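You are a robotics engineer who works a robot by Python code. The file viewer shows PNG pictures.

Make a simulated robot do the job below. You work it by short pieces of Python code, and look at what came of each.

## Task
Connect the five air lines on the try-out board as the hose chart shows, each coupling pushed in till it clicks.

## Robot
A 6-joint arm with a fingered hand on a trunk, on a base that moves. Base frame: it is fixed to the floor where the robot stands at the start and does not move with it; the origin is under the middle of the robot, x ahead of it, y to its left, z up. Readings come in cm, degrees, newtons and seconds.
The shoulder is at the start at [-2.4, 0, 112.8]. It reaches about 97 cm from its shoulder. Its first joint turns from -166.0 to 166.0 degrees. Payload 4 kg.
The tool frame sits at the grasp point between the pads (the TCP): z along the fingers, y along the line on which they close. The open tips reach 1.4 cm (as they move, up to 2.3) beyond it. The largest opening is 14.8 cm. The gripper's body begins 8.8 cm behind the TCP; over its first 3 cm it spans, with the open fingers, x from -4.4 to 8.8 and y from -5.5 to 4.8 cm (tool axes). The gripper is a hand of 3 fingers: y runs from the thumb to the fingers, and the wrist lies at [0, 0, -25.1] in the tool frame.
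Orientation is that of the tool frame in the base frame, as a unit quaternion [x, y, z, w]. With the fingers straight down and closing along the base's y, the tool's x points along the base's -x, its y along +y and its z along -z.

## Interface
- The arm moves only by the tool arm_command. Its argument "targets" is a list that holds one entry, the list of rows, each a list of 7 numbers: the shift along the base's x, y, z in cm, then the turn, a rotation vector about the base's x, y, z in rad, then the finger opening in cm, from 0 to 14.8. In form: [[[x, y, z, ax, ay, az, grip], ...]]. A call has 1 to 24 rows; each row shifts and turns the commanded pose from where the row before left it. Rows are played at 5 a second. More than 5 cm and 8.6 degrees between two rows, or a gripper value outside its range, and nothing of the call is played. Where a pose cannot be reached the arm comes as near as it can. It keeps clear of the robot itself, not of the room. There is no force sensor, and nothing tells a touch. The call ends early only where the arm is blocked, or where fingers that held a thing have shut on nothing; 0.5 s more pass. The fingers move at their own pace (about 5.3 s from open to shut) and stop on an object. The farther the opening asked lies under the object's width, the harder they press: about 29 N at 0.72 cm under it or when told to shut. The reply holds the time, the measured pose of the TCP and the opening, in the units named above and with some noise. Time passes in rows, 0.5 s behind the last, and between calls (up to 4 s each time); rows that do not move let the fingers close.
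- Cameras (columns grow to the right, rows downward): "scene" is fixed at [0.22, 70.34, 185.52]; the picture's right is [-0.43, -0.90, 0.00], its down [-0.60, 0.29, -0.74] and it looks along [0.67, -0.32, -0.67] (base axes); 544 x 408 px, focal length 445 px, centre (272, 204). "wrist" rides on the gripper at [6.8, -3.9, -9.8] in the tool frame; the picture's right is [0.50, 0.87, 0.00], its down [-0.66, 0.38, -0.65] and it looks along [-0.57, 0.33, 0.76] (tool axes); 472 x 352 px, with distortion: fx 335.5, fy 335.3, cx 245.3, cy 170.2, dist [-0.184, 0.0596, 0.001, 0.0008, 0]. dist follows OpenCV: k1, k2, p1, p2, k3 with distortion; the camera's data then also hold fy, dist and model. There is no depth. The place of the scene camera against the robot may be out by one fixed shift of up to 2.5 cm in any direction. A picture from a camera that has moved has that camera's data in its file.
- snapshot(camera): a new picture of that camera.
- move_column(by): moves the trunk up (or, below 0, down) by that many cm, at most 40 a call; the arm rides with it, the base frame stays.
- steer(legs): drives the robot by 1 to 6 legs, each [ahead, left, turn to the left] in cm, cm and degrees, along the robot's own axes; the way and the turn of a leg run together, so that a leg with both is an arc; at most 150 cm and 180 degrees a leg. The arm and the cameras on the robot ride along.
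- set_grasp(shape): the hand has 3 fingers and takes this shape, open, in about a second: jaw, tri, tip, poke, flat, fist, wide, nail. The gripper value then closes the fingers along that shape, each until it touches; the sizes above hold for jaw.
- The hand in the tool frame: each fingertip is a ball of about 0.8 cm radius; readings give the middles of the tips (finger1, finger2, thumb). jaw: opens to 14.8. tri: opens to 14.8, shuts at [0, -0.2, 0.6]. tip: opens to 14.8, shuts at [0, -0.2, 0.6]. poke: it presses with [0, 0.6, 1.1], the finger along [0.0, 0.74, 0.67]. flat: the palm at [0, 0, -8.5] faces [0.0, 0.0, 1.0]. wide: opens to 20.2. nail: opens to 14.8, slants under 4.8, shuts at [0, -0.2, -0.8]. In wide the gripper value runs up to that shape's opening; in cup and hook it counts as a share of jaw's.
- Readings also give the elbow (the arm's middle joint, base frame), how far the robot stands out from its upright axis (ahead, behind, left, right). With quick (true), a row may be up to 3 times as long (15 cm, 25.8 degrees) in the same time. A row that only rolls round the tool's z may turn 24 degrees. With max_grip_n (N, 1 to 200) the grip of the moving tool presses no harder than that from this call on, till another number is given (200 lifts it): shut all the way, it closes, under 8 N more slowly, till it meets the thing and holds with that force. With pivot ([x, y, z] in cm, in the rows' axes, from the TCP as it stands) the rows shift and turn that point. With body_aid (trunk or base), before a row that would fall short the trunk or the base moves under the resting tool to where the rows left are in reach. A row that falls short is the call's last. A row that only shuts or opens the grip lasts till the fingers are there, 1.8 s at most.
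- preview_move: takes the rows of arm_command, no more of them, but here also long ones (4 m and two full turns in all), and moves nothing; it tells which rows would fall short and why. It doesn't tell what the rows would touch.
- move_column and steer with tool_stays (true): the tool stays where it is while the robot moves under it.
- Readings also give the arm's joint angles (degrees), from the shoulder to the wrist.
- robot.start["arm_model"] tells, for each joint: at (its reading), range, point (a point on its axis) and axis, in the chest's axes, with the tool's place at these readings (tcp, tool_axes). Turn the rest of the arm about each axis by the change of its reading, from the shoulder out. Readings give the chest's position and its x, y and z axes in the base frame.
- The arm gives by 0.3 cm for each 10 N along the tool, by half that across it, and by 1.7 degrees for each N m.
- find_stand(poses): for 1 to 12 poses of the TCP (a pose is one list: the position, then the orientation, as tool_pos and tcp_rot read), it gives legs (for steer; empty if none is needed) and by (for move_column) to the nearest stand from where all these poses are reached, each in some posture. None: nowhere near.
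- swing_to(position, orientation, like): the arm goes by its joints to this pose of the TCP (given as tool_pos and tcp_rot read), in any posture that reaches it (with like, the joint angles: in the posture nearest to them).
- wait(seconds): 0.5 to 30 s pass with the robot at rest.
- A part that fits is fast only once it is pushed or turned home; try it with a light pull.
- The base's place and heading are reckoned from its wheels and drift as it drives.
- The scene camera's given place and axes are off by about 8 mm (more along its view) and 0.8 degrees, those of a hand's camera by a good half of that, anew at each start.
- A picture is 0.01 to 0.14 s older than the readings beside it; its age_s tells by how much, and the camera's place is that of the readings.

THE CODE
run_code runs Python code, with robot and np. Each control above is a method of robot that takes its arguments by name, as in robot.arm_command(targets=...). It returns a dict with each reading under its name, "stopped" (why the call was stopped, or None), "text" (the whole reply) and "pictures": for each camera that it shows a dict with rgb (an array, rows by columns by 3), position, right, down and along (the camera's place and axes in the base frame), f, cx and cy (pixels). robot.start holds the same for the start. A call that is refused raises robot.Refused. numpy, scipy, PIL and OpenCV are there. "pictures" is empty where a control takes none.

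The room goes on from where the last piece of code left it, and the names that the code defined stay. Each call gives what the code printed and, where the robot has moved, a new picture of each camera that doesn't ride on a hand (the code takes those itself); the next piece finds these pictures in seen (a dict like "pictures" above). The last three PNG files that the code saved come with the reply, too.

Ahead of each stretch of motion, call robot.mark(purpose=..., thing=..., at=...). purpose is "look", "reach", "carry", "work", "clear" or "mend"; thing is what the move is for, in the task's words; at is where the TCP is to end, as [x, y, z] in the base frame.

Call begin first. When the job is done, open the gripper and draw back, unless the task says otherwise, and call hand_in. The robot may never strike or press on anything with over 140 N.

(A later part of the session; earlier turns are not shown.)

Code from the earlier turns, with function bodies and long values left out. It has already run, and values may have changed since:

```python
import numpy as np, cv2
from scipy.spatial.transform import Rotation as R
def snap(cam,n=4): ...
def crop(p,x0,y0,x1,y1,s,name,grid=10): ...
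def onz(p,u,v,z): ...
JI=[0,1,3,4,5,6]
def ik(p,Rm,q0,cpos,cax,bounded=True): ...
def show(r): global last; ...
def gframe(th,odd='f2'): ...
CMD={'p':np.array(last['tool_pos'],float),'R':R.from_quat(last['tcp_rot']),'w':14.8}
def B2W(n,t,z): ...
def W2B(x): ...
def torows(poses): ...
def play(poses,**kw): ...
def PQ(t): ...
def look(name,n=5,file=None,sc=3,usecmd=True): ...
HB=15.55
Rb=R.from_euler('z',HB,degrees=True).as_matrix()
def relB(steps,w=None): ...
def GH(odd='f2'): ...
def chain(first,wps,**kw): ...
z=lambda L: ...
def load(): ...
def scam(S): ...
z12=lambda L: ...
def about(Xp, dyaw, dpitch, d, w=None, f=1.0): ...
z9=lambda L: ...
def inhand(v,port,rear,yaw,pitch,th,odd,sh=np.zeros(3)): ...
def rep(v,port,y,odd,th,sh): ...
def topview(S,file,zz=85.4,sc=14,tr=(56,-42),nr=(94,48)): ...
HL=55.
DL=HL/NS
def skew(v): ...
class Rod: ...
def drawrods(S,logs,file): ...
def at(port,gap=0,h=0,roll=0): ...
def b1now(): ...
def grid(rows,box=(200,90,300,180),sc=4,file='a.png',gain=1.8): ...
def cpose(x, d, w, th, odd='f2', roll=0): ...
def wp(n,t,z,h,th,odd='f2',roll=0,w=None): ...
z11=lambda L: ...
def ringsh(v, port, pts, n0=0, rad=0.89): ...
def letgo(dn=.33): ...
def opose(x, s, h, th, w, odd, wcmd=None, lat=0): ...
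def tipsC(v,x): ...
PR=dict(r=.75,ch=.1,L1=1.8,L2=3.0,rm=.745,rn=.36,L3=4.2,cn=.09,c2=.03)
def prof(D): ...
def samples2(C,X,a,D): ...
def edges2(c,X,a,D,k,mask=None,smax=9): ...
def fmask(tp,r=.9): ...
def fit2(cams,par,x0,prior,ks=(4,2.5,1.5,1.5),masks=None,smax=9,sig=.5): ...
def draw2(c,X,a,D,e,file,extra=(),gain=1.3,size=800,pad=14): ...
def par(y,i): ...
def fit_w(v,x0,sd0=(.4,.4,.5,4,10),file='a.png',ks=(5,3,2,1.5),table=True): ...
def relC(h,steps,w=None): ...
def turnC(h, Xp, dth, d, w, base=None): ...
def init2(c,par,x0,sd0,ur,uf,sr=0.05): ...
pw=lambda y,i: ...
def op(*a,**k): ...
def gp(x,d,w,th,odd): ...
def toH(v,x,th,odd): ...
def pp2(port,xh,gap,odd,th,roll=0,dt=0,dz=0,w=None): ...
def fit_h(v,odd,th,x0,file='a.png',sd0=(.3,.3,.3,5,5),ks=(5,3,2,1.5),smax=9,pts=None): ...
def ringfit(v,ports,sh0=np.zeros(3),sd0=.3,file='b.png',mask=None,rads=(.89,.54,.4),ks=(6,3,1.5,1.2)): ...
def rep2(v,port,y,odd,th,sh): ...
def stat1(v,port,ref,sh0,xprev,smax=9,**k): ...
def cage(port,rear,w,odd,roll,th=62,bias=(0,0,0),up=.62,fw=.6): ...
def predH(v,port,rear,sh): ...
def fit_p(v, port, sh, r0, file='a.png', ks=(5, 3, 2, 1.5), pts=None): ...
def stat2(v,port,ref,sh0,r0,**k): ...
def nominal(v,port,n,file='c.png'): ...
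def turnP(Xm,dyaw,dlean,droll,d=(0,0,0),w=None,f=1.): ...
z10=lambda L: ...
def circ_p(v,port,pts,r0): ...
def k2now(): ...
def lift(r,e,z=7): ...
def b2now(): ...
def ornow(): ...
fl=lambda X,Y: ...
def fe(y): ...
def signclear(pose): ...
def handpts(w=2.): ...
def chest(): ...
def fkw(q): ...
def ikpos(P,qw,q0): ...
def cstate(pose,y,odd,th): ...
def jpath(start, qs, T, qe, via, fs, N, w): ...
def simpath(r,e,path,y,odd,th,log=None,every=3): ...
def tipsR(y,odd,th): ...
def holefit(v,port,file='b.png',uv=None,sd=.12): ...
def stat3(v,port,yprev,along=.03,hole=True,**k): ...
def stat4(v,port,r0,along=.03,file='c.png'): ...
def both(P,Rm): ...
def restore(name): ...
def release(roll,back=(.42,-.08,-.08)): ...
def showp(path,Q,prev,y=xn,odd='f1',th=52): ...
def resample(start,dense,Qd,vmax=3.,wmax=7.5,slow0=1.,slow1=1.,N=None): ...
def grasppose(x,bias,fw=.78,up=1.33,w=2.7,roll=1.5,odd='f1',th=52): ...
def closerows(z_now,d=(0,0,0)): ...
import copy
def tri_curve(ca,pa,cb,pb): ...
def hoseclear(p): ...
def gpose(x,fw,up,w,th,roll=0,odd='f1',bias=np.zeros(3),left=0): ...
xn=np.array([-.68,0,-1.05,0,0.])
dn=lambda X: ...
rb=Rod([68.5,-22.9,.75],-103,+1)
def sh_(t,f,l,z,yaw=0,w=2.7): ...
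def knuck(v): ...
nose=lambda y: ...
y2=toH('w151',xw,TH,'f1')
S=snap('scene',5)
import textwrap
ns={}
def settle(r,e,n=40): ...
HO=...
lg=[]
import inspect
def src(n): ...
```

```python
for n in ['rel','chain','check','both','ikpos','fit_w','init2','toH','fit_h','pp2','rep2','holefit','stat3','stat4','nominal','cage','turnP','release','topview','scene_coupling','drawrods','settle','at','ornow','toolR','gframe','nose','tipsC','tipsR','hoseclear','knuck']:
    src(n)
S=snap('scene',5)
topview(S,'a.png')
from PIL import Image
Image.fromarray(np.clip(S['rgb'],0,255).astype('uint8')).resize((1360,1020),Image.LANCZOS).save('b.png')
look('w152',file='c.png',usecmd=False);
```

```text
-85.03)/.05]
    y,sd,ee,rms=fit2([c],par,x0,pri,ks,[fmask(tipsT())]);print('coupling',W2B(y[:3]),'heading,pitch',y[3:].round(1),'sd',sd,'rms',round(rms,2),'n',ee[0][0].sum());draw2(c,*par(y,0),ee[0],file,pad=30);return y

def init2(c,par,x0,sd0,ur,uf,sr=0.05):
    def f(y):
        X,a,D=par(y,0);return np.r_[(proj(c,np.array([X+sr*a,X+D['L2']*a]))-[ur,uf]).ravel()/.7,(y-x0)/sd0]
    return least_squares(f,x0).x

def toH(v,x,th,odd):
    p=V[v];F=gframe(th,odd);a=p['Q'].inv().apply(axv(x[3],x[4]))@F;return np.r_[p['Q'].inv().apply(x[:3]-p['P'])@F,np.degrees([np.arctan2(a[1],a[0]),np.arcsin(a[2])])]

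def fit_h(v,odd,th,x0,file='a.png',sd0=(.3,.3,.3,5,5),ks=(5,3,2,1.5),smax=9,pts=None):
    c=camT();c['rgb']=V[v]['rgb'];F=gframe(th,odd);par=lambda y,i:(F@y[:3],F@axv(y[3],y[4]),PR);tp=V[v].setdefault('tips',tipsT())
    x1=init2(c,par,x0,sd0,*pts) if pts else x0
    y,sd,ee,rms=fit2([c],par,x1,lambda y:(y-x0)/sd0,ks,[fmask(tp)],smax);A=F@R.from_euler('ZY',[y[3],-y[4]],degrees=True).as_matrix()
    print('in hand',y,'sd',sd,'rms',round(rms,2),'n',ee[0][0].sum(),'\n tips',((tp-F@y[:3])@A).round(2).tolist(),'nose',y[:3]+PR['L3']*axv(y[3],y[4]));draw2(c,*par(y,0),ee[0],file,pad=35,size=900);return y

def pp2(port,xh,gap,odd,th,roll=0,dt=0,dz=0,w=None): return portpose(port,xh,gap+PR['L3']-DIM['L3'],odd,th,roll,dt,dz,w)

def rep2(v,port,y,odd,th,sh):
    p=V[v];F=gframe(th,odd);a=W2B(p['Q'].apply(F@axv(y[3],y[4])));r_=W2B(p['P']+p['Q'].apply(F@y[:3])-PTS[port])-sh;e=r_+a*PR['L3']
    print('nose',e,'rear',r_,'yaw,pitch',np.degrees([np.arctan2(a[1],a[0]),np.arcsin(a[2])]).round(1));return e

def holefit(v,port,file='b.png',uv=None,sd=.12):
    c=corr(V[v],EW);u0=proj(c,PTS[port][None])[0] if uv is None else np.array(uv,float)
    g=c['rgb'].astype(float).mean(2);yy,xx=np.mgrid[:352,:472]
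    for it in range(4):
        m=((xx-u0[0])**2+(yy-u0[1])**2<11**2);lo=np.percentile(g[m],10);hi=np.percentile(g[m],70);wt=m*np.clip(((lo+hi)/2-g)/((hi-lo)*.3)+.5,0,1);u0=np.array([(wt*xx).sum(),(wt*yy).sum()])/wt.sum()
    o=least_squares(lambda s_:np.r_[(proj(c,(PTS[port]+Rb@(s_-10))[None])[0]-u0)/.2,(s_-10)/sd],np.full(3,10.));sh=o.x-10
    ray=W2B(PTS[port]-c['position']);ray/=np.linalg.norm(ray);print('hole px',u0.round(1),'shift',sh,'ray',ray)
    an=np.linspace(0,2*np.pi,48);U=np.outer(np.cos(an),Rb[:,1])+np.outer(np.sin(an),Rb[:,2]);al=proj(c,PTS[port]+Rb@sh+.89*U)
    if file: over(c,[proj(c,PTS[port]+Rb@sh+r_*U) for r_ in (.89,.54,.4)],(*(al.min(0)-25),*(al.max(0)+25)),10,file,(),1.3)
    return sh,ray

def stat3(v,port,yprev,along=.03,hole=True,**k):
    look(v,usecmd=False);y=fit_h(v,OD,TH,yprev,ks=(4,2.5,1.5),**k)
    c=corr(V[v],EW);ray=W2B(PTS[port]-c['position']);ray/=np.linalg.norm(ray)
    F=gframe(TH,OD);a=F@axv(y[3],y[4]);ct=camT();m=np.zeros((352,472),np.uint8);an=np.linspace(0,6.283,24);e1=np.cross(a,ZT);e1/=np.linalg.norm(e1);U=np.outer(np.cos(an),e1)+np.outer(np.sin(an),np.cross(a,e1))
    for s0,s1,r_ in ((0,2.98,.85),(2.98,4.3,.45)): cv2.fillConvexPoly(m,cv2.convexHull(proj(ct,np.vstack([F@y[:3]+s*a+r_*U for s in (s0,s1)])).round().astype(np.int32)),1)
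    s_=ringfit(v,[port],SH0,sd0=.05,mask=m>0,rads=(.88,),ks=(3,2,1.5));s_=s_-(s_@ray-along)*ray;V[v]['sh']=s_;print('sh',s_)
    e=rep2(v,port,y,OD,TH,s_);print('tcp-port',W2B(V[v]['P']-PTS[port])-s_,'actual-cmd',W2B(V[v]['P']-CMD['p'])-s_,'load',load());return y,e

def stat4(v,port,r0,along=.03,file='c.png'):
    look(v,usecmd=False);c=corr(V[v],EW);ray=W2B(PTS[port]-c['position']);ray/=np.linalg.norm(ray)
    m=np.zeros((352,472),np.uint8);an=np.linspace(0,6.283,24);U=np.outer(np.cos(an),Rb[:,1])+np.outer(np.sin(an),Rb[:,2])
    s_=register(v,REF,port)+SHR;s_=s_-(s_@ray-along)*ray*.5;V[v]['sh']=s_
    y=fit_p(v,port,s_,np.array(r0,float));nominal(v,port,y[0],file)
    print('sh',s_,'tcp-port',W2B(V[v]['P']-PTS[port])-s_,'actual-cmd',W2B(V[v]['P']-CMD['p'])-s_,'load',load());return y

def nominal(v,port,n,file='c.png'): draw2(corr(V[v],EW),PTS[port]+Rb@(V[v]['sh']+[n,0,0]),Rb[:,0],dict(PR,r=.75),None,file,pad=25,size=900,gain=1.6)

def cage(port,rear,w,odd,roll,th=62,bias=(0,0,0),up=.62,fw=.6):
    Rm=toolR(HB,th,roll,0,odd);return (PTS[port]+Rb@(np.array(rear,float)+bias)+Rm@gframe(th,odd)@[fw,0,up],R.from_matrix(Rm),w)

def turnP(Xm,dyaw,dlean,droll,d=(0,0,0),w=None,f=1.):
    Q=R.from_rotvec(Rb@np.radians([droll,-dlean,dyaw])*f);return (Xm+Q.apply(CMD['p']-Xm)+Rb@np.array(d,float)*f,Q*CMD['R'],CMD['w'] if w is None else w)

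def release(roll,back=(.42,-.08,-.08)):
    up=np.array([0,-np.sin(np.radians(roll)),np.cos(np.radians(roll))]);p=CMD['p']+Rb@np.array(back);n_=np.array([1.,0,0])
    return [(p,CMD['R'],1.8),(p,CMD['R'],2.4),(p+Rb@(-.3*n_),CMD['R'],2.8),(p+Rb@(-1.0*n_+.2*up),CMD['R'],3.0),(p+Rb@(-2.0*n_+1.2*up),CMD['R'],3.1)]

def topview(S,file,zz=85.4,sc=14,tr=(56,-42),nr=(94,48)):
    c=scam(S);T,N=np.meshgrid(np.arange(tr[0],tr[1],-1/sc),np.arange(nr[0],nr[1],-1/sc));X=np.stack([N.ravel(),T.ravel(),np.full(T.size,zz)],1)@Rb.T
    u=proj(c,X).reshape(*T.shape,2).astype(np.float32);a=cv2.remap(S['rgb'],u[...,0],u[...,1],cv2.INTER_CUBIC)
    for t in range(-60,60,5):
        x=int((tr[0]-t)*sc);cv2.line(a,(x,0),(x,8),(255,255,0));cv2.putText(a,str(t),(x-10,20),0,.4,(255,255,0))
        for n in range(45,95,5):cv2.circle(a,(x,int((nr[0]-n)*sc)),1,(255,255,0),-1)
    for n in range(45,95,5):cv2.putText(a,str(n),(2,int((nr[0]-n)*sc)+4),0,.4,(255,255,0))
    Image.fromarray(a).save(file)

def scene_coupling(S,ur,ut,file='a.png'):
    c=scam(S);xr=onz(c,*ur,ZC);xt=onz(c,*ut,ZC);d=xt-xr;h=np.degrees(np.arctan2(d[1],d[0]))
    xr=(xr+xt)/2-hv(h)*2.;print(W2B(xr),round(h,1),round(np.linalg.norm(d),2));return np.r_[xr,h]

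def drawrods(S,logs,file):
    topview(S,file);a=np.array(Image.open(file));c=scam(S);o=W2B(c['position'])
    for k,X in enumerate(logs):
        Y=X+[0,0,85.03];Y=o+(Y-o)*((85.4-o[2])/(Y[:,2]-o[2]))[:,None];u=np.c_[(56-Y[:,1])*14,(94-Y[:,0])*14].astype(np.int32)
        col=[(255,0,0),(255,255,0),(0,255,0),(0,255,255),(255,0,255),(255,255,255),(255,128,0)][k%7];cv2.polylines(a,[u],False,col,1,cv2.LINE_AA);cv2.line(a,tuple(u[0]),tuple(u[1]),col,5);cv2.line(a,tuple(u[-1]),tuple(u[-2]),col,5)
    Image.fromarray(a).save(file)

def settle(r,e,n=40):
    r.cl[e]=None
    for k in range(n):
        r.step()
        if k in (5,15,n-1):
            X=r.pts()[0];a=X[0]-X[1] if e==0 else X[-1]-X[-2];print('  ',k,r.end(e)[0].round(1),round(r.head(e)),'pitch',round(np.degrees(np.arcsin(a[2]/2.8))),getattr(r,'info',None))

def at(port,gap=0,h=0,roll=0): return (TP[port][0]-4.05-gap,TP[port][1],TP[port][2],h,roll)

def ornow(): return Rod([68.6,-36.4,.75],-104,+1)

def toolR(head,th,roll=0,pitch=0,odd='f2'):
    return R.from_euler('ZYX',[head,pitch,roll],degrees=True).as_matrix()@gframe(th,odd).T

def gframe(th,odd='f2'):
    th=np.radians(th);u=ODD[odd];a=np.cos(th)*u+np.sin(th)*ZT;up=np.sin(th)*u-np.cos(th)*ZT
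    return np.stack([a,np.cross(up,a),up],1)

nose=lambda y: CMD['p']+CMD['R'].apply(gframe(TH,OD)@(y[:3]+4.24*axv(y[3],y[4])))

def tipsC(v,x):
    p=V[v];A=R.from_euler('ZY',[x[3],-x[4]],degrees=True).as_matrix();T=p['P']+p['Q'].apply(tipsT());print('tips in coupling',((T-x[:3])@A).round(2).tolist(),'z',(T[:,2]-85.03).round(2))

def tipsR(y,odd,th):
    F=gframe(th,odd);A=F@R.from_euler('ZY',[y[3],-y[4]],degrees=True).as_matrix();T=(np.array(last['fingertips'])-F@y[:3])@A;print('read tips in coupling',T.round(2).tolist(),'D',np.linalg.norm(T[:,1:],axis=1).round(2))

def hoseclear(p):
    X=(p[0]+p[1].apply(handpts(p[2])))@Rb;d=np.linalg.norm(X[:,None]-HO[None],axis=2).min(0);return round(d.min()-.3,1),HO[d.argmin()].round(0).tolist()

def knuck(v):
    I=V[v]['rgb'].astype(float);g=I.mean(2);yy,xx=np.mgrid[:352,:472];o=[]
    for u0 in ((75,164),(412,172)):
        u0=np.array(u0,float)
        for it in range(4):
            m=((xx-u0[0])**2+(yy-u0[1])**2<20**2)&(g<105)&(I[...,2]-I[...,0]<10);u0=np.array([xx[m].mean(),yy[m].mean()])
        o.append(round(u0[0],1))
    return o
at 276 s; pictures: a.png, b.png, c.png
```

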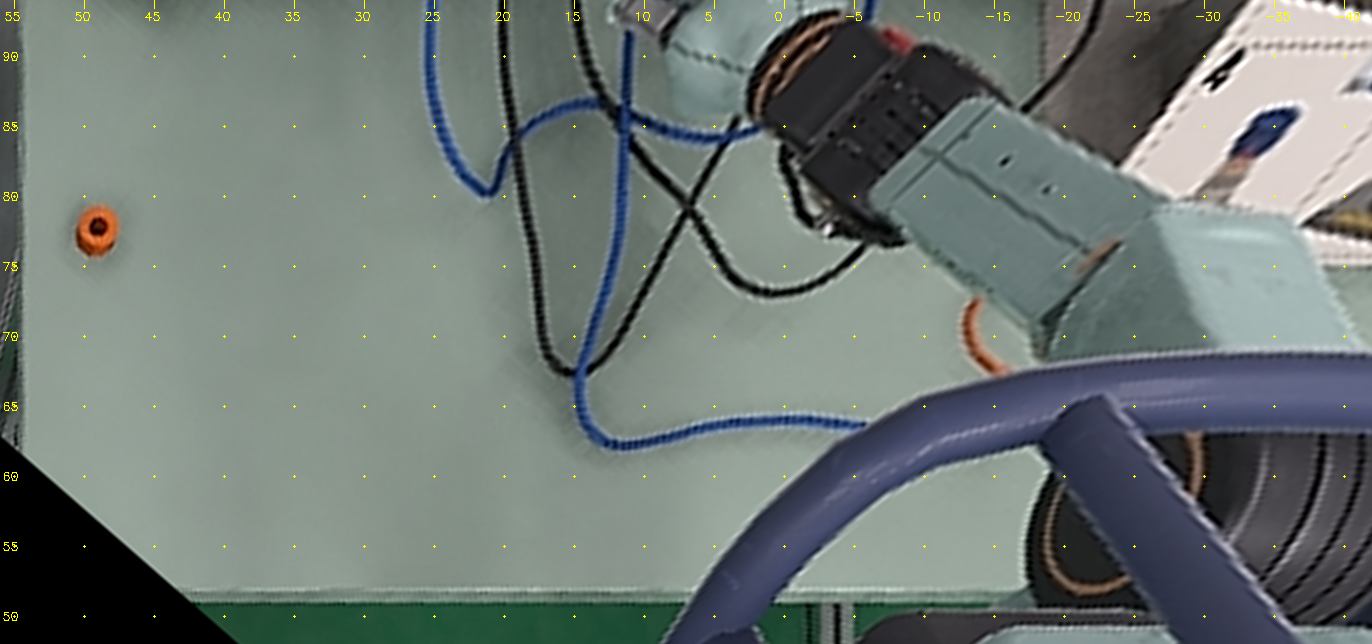

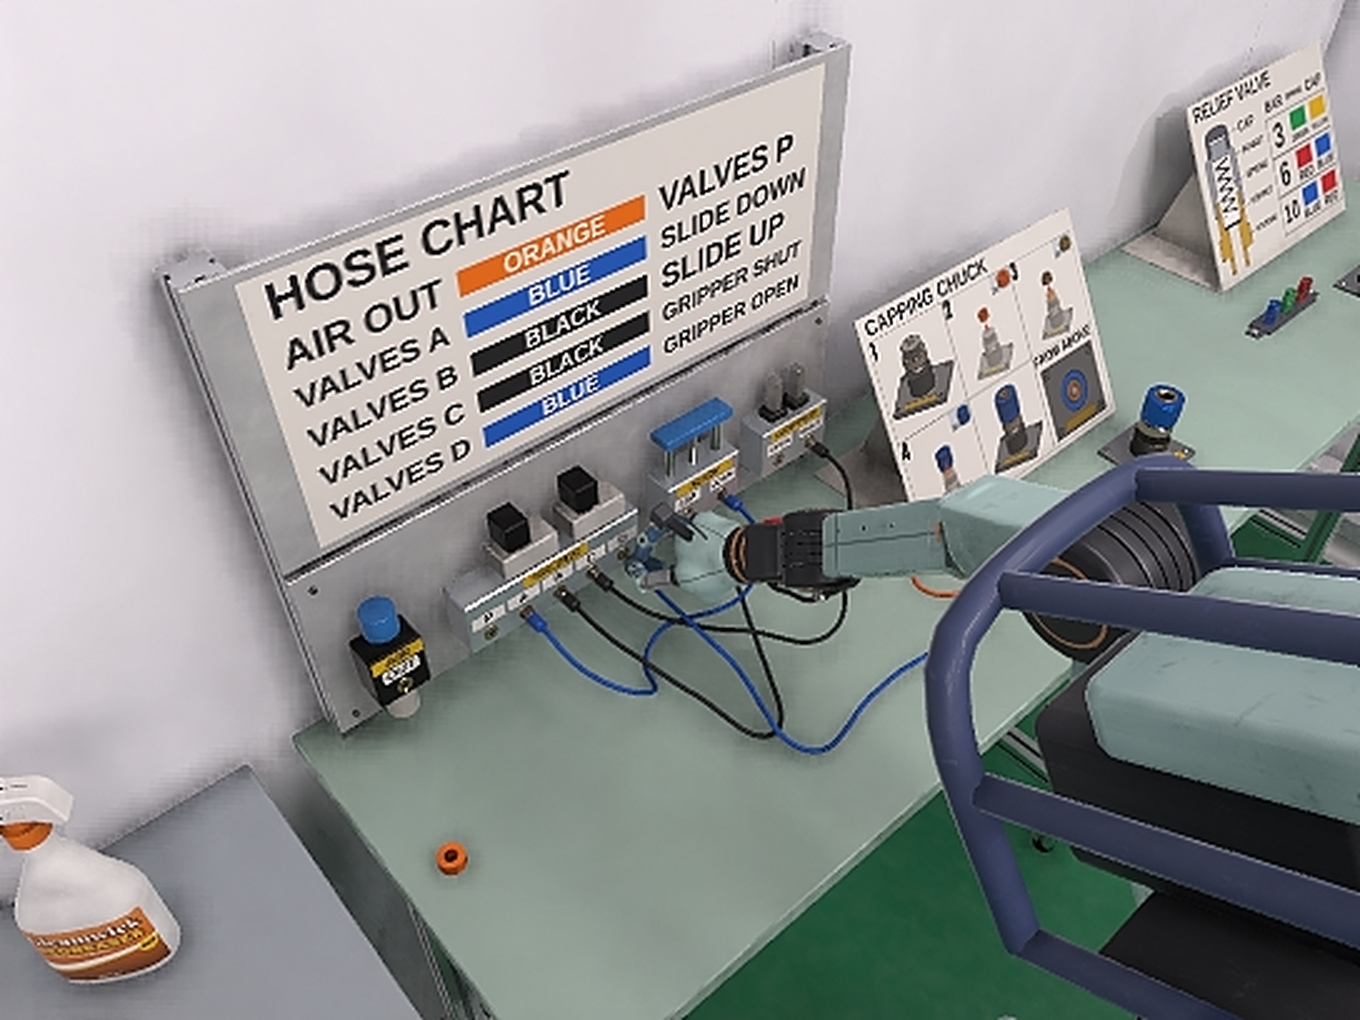

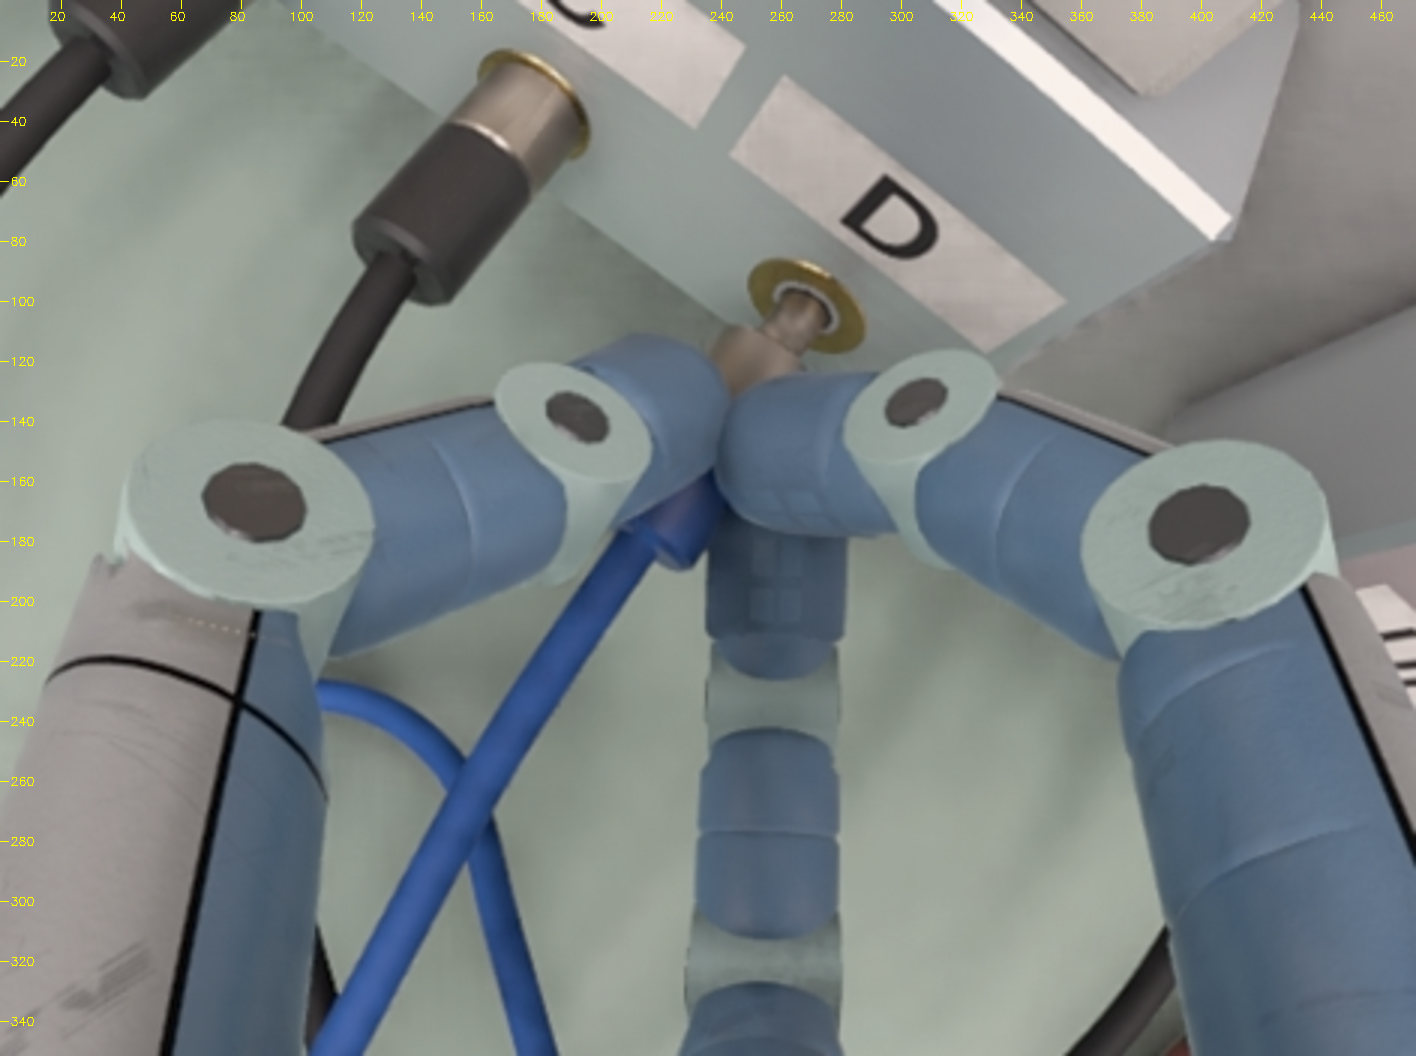

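```python
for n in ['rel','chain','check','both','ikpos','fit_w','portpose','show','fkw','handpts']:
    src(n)
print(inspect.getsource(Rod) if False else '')
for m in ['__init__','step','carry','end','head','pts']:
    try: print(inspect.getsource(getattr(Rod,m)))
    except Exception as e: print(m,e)
print(y2,xn,PR,GH('f1'))
```

```text
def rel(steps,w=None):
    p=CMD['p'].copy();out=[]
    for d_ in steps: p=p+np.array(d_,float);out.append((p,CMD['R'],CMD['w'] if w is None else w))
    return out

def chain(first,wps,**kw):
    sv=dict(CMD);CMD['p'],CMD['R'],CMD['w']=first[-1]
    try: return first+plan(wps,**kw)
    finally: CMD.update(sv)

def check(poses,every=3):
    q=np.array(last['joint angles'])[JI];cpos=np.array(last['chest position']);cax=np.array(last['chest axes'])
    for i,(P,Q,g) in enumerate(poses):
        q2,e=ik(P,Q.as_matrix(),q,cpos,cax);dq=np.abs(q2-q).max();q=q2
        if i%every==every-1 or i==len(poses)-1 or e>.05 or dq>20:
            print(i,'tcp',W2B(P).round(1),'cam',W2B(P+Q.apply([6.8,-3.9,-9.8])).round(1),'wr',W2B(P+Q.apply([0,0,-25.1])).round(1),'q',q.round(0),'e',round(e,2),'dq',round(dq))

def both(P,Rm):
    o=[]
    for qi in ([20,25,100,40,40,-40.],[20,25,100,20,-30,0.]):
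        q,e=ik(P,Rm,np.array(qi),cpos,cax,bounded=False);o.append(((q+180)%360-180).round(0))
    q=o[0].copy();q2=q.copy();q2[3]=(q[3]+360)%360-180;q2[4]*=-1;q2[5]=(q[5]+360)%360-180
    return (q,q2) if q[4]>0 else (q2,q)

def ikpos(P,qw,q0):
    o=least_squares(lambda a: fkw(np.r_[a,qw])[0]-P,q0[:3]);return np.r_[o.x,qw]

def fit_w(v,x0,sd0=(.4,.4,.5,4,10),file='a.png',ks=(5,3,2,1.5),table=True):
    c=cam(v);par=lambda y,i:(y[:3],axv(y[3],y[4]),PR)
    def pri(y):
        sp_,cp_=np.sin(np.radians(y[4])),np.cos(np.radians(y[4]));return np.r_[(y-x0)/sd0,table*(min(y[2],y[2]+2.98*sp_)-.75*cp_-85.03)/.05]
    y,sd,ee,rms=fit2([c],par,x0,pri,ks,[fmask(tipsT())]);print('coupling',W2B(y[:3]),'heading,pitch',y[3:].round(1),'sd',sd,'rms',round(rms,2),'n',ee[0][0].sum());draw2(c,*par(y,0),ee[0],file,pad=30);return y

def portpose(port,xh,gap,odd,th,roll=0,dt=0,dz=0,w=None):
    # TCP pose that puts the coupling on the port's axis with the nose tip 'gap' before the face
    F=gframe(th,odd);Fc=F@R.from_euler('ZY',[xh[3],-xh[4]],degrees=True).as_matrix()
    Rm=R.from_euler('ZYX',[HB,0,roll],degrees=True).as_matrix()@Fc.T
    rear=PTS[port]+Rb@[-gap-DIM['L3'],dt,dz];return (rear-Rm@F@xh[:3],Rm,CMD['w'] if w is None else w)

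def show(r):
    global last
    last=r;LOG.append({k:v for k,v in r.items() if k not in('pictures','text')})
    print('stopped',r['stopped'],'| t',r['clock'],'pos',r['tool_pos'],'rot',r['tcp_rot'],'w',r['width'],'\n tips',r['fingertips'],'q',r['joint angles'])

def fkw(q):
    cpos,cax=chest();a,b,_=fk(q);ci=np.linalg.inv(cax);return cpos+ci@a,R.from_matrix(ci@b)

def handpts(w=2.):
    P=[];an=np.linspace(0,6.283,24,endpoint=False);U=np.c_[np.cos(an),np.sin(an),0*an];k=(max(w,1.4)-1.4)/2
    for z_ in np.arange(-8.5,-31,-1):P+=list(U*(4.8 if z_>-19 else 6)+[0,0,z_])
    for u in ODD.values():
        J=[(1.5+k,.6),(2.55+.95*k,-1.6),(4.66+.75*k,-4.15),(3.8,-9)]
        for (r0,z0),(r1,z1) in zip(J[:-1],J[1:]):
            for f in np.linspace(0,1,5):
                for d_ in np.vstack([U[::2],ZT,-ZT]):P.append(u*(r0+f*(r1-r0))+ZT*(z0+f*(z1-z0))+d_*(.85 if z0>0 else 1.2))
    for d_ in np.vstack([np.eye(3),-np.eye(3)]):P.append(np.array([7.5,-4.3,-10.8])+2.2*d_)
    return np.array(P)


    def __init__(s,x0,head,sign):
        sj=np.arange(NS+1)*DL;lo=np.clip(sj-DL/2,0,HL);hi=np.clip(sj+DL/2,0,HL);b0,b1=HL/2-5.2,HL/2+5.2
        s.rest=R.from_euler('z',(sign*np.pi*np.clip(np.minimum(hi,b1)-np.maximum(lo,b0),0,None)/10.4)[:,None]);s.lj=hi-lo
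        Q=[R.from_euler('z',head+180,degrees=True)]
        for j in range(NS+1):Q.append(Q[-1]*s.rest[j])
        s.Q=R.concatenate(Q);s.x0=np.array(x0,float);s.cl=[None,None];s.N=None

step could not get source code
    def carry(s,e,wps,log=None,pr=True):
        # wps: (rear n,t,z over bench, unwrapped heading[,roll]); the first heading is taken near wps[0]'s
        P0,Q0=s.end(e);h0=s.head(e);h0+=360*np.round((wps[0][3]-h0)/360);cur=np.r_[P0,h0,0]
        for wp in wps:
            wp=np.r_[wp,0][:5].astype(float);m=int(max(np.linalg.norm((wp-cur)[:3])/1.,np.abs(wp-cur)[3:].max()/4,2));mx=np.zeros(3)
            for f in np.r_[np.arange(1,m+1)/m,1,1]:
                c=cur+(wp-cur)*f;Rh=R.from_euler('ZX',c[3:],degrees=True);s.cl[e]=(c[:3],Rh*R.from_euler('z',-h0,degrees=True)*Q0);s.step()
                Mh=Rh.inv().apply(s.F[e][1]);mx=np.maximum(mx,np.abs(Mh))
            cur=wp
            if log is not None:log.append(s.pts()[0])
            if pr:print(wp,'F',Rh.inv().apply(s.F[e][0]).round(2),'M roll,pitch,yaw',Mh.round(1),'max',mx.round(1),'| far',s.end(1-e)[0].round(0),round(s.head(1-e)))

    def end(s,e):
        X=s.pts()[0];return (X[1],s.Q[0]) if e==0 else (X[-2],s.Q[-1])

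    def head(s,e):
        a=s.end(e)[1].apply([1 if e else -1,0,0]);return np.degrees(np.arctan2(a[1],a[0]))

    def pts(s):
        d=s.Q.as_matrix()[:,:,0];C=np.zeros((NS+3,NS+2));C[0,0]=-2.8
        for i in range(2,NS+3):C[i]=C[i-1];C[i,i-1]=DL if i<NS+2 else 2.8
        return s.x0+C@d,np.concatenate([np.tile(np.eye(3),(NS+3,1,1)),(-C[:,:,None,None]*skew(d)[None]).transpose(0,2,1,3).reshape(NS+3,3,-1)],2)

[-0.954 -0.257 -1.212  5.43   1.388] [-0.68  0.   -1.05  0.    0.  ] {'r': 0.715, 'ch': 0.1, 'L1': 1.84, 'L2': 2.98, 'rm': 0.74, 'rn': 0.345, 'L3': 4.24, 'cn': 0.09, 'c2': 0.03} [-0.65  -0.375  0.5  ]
at 276 s; pictures: none, as the robot has not moved
```

```python
import copy
def rearpose(rear,head,roll,y,w,th=52,odd='f1',pitch=0):
    # hand pose that puts the held coupling's rear at 'rear' (board), heading 'head' (board)
    F=gframe(th,odd);Fc=F@R.from_euler('ZY',[y[3],-y[4]],degrees=True).as_matrix()
    Rm=R.from_euler('ZYX',[HB+head,-pitch,roll],degrees=True).as_matrix()@Fc.T
    return (Rb@np.array(rear,float)-Rm@F@y[:3],Rm,w)
cur=(CMD['p'],CMD['R'],CMD['w'])
print(cstate(cur,y2,'f1',52))
first=relB([(-.3,0,.03),(-.6,0,.12),(-1.3,.3,.25)])
print(cstate(first[-1],y2,'f1',52))
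path=chain(first,[rearpose((83,18,95.2),12,25,y2,.85),rearpose((79,25,93.8),33,14,y2,.85),rearpose((77.6,31.3,89.3),48,3,y2,.85),rearpose((77.5,32,86.0),50,0,y2,.85)],vmax=3.,wmax=7)
Qs=[];q=np.array(last['joint angles'])[JI];cpos,cax=chest()
for p in path:
    q,e=ik(p[0],p[1].as_matrix(),q,cpos,cax);Qs.append(q)
showp(path,Qs,cur,y2)
r=copy.deepcopy(rb);lg=[r.pts()[0]]
print(r.cl[0] is None, r.cl[1] is None, r.end(0)[0],r.end(1)[0])
e_=0 if r.cl[0] is not None else 1
simpath(r,e_,path,y2,'f1',52,lg,2);settle(r,e_);lg.append(r.pts()[0]);drawrods(S,lg,'a.png')
print(robot.preview_move(targets=[torows(path)])['text'][:600])
```

```text
(array([88.591, 15.377, 93.767]), array([-0.631,  5.013, 28.967]))
(array([86.391, 15.677, 94.167]), array([-0.631,  5.013, 28.967]))
[88.3 15.4 93.8] [-1.  5. 29.] [  4.  17. 103. 118.  20. -35.] sign 24.9 zmin 92.5 step 0.3 0.0
[87.7 15.4 93.9] [-1.  5. 29.] [  4.  17. 105. 119.  20. -36.] sign 25.2 zmin 92.7 step 0.6 0.0
[86.4 15.7 94.2] [-1.  5. 29.] [  4.  15. 107. 121.  20. -38.] sign 26.0 zmin 92.9 step 1.4 0.0
[85.5 16.1 94.5] [ 2.  4. 28.] [  4.  14. 107. 112.  21. -31.] sign 26.2 zmin 93.4 step 1.0 3.2
[83.9 17.2 95.1] [ 8.  2. 26.] [  5.  12. 107.  95.  23. -19.] sign 26.7 zmin 94.1 step 2.0 6.5
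[82.6 18.5 95.2] [14.  0. 24.] [  5.  11. 107.  86.  26. -15.] sign 27.5 zmin 94.3 step 2.0 6.3
[81.3 20.2 94.9] [20.  0. 21.] [  3.  10. 108.  85.  27. -20.] sign 28.7 zmin 94.1 step 2.3 6.5
[80.2 22.3 94.5] [25.  0. 18.] [  2.  10. 110.  84.  28. -25.] sign 30.2 zmin 93.7 step 2.5 6.5
[79.2 24.4 94. ] [31.  0. 15.] [ -0.  10. 110.  83.  29. -28.] sign 31.7 zmin 93.3 step 2.5 6.5
[78.5 26.6 93.2] [36.  0. 11.] [ -3.  10. 111.  84.  28. -35.] sign 33.2 zmin 92.5 step 2.6 6.3
[78.  29.1 91.7] [42.  0.  8.] [ -6.  12. 112.  88.  27. -44.] sign 34.7 zmin 91.2 step 3.1 6.3
[77.6 31.  89.9] [47.  0.  4.] [ -8.  14. 112.  92.  26. -54.] sign 35.4 zmin 89.4 step 2.8 6.3
[77.5 31.8 87.5] [49.  0.  1.] [ -9.  16. 113. 100.  26. -66.] sign 35.5 zmin 87.0 step 2.5 3.8
[77.5 32.  86. ] [50.  0.  0.] [ -9.  18. 114. 105.  26. -72.] sign 35.3 zmin 85.6 step 1.5 1.5
False True [89.139 15.325  9.167] [ 62.627 -12.377   0.701]
1 [88. 15.  9.] [-1.  5. 29.] F [-0.01 -0.41 -0.32] M [-0.7 -0.3  1.7] | far [ 63. -12.   1.] -102
3 [86. 16. 10.] [ 2.  4. 28.] F [ 0.04 -0.39 -0.33] M [-0.6 -0.5  1.6] | far [ 63. -12.   1.] -97
5 [83. 18. 10.] [14.  0. 24.] F [ 0.07 -0.35 -0.36] M [-0.3 -1.1  1.2] | far [ 64. -11.   1.] -92
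7 [80. 22. 10.] [25.  0. 18.] F [ 0.03 -0.31 -0.41] M [-0.4 -1.3  0.8] | far [ 64. -11.   1.] -88
9 [79. 27.  8.] [36.  0. 11.] F [-0.12 -0.27 -0.49] M [-0.5 -1.5  0.6] | far [ 64. -11.   1.] -87
11 [78. 31.  5.] [47.  0.  4.] F [-0.39 -0.18 -0.54] M [-0.6 -1.2  0.1] | far [ 64. -10.   1.] -85
13 [78. 32.  1.] [50.  0.  0.] F [-0.37 -0.12 -0.47] M [-0.6 -0.4 -0.2] | far [ 64. -10.   1.] -85
   5 [77.5 31.8  0.7] 50 pitch 1 None
   15 [77.5 31.7  0.7] 50 pitch 1 None
   39 [77.5 31.4  0.7] 49 pitch 1 None
every row is in reach
fingertips at the last pose, as now bent (base frame): [[66.4, 52.8, 87.5], [67.4, 52.1, 86.7], [65.3, 53.0, 86.4]]
at 276 s; pictures: scene, a.png
```

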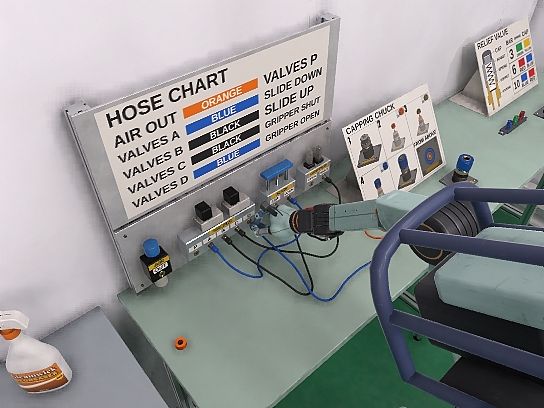

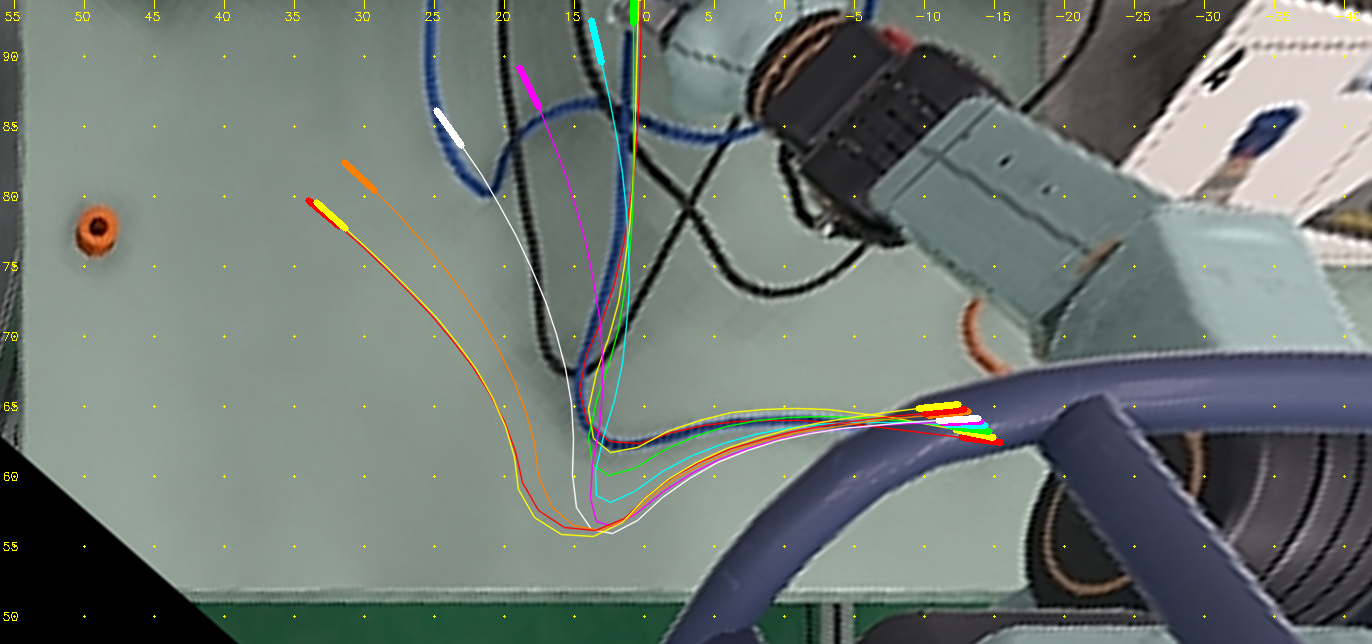

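```python
path=chain(first,[rearpose((83,18,95.2),12,25,y2,.85),rearpose((79,25,93.8),33,14,y2,.85),rearpose((77.6,31.3,89.3),48,3,y2,.85),rearpose((77.5,32,85.9),50,0,y2,.85)],vmax=3.,wmax=7)
robot.mark(purpose='mend',thing='second blue air line coupling',at=path[-1][0].round(1).tolist())
play(path);print(load())
look('w153',file='b.png',usecmd=False)
rb2=r
```

```text
stopped None | t 279.1 pos [66.26, 52.53, 87.15] rot [0.638, 0.64, 0.414, -0.111] w 0.86 
 tips [[1.0, 0.61, 0.55], [-1.06, 0.63, 0.59], [-0.07, -1.17, 0.59]] q [-8.9, 17.9, 0.0, 114.0, 105.5, 26.7, -73.5]
 err(board) [-0.1  -0.03  0.06] [ 0.14 -0.05  0.03]
0
at 279 s; pictures: scene, b.png
```

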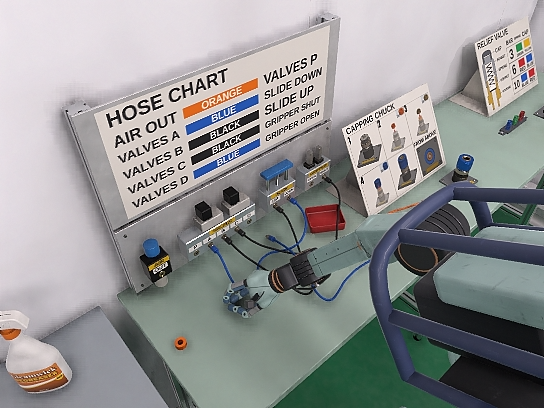

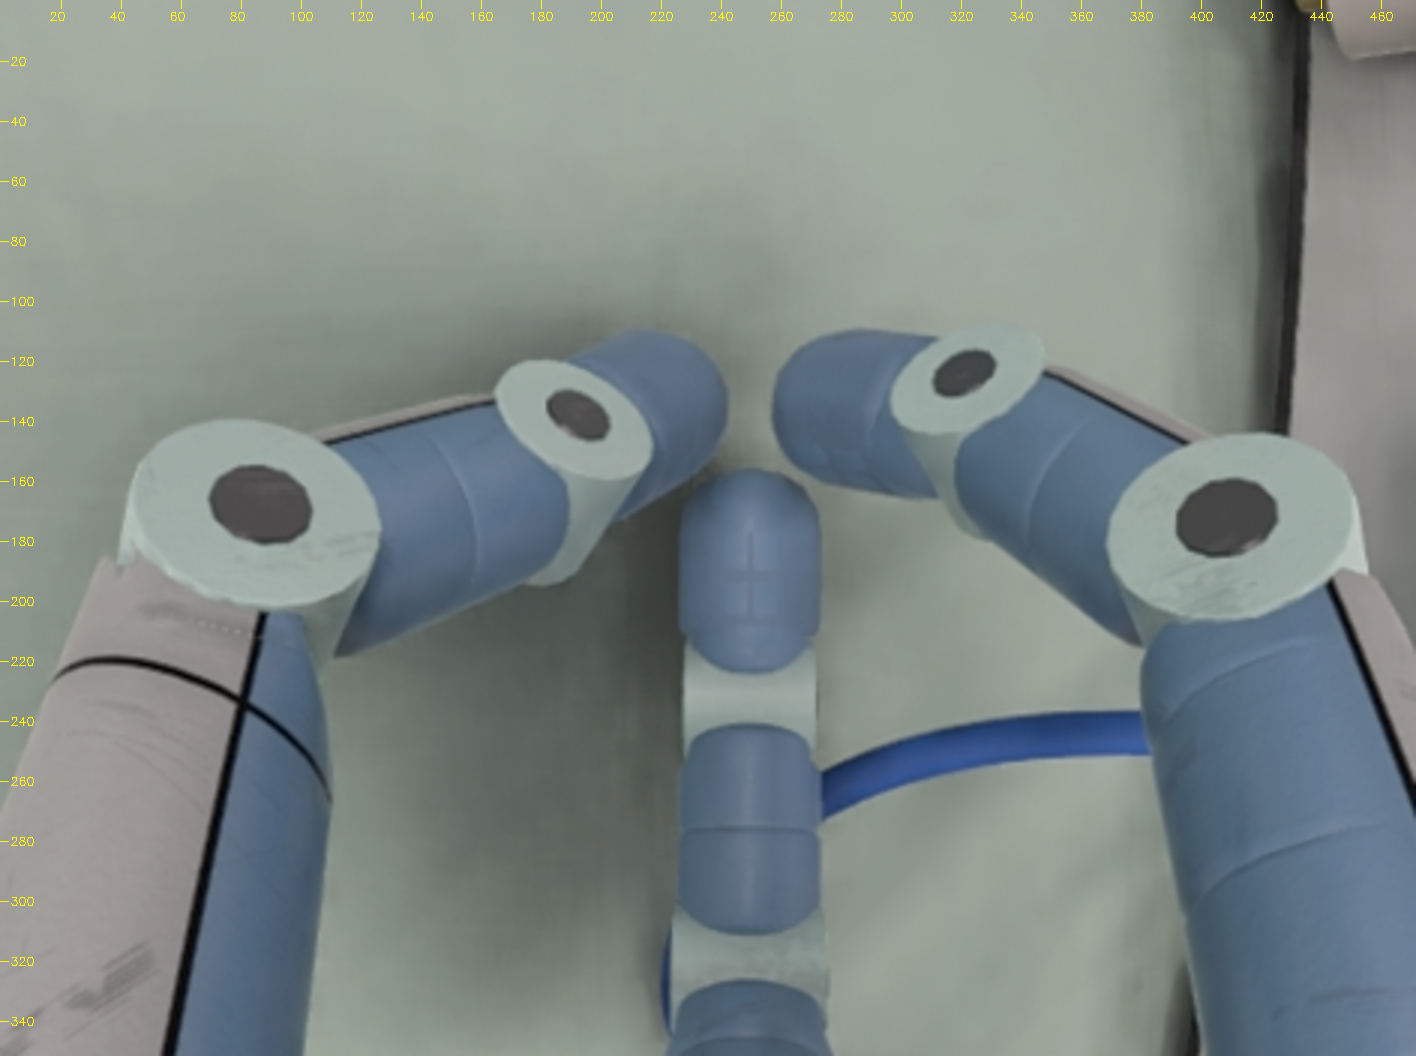

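```python
S=snap('scene',8);S153=S
topview(S,'a.png')
crop(S,200,185,360,305,9,'b.png')
```

```text
at 279 s; pictures: a.png, b.png
```

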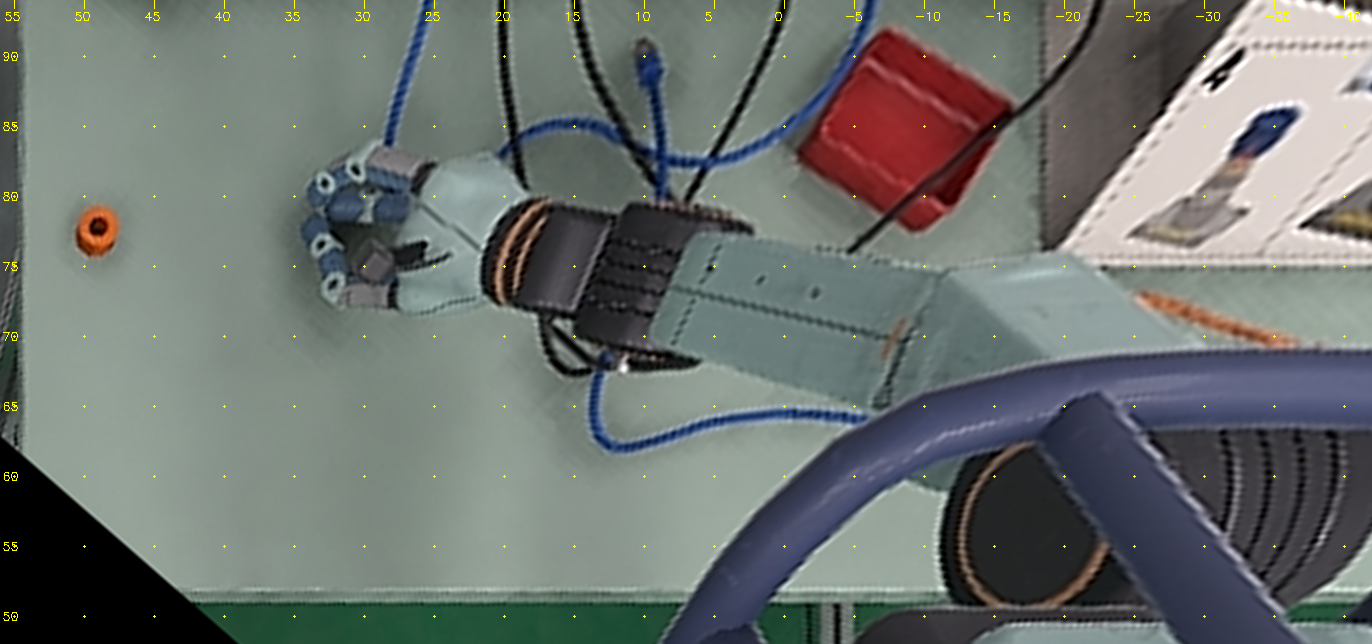

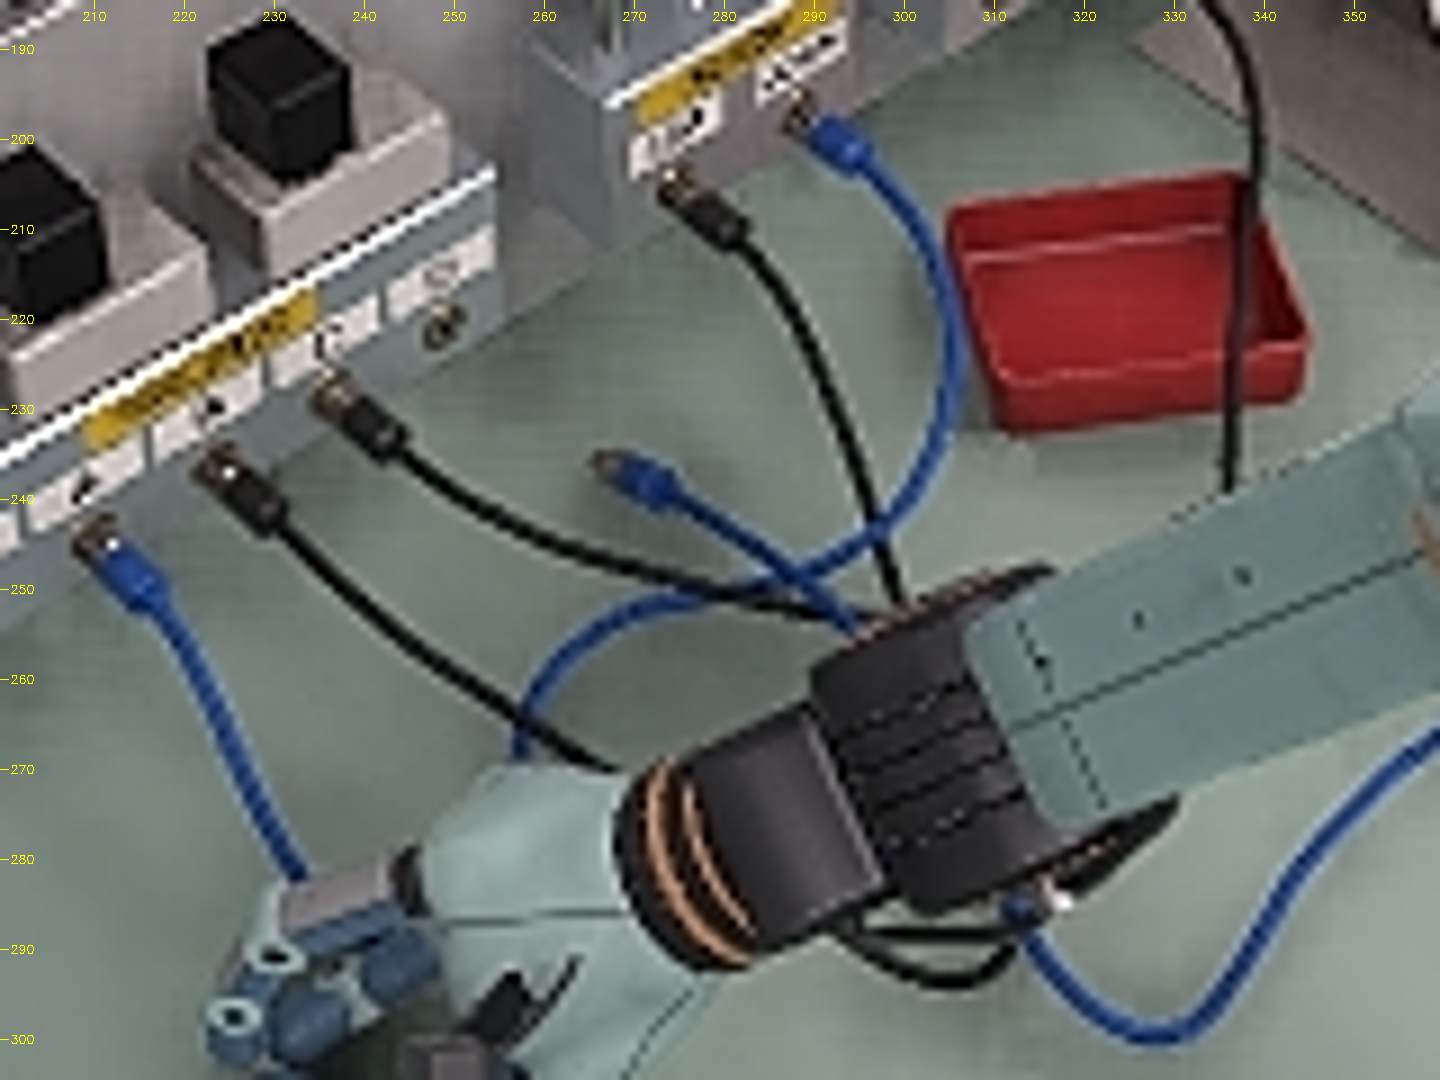

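```python
c=scam(S)
for zz in (85.4,): print('nose',W2B(onz(c,265.7,235.3,zz)))
for zz in (85.8,86.5,87,87.5): print('rear',W2B(onz(c,274.3,239.2,zz)))
for zz in (88,89,90): print('cross',W2B(onz(c,287,248.5,zz)),W2B(onz(c,293,253.5,zz)))
for zz in (96.5,97,97.5):print('valve blk corner',W2B(onz(c,254.5,204,zz)),'slide',W2B(onz(c,267,196,zz)))
cpos,cax=chest()
for hd in (0,10,20):
  for pt in (0,-15,-28):
    for roll in (0,15):
        x=np.r_[B2W(86.8,10.3,87),HB+hd,pt];t_=gpose(x,.85,.88,2.7,57,roll);print(hd,pt,roll,*both(t_[0],t_[1]))
print(robot.start['arm_model']['joints'] if 'joints' in robot.start['arm_model'] else robot.start['arm_model'])
```

```text
nose [91.134 10.181 85.4  ]
rear [87.919  9.521 85.8  ]
rear [87.429  9.94  86.5  ]
rear [87.079 10.24  87.   ]
rear [86.729 10.539 87.5  ]
cross [81.248 10.485 88.   ] [78.732 10.477 88.   ]
cross [80.601 11.088 89.   ] [78.111 11.08  89.   ]
cross [79.955 11.691 90.   ] [77.491 11.683 90.   ]
valve blk corner [94.642 11.149 96.5  ] slide [94.885  6.19  96.5  ]
valve blk corner [94.21  11.476 97.   ] slide [94.453  6.545 97.   ]
valve blk corner [93.779 11.803 97.5  ] slide [94.02  6.9  97.5 ]
0 0 0 [   3.   22.  110.  172.   20. -114.] [  3.  22. 110.  -8. -20.  66.]
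0 0 15 [  7.  22. 109. 143.  26. -76.] [  7.  22. 109. -37. -26. 104.]
0 -15 0 [ 3. 22. 99. 22.  6. 37.] [   3.   22.   99. -158.   -6. -143.]
0 -15 15 [ 7. 22. 99. 71. 14. -2.] [   7.   22.   99. -109.  -14.  178.]
0 -28 0 [ 2. 26. 86.  3. 28. 55.] [   2.   26.   86. -177.  -28. -125.]
0 -28 15 [ 6. 26. 86. 26. 29. 45.] [   6.   26.   86. -154.  -29. -135.]
10 0 0 [  7.  22. 109. 140.  24. -91.] [  7.  22. 109. -40. -24.  89.]
10 0 15 [ 11.  24. 106. 120.  32. -62.] [ 11.  24. 106. -60. -32. 118.]
10 -15 0 [  6.  22.  98.  59.  13. -10.] [   6.   22.   98. -121.  -13.  170.]
10 -15 15 [10. 24. 96. 70. 24. -9.] [  10.   24.   96. -110.  -24.  171.]
10 -28 0 [ 4. 26. 85. 16. 29. 34.] [   4.   26.   85. -164.  -29. -146.]
10 -28 15 [ 8. 27. 84. 33. 35. 29.] [   8.   27.   84. -147.  -35. -151.]
20 0 0 [ 11.  24. 106. 117.  30. -76.] [ 11.  24. 106. -63. -30. 104.]
20 0 15 [ 15.  27. 101. 103.  39. -53.] [ 15.  27. 101. -77. -39. 127.]
20 -15 0 [  9.  24.  96.  64.  22. -23.] [   9.   24.   96. -116.  -22.  157.]
20 -15 15 [ 12.  26.  92.  66.  34. -14.] [  12.   26.   92. -114.  -34.  166.]
20 -28 0 [ 6. 27. 84. 25. 34. 16.] [   6.   27.   84. -155.  -34. -164.]
20 -28 15 [10. 29. 80. 36. 42. 17.] [  10.   29.   80. -144.  -42. -163.]
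{'at': [-52.53, -5.24, 0.0, 76.19, -6.11, 104.42, -39.24], 'range': [[-164.0, 164.0], [-84.0, 118.0], [0.0, 0.0], [2.0, 147.0], [-164.0, 164.0], [-115.0, 115.0], [-172.0, 172.0]], 'point': [[3.0, 0.0, -16.75], [3.0, 0.0, 0.0], [2.38, -0.81, 11.19], [3.22, 0.29, 37.63], [8.83, 7.6, 44.83], [22.34, 25.23, 52.5], [23.25, 25.23, 45.56]], 'axis': [[0.0, 0.0, -1.0], [-0.7937, 0.6084, 0.0], [0.0, 0.0, 0.0], [-0.7937, 0.6084, 0.0], [0.575, 0.7502, 0.3264], [-0.768, 0.6325, -0.1006], [0.1298, -0.0001, -0.9915]], 'slides': [False, False, False, False, False, False, False], 'tcp': [25.6, 25.23, 27.65], 'tool_axes': [[-0.9915, -0.0001, -0.1298], [-0.0001, 1.0, -0.0001], [0.1298, -0.0001, -0.9915]]}
at 279 s; pictures: none, as the robot has not moved
```

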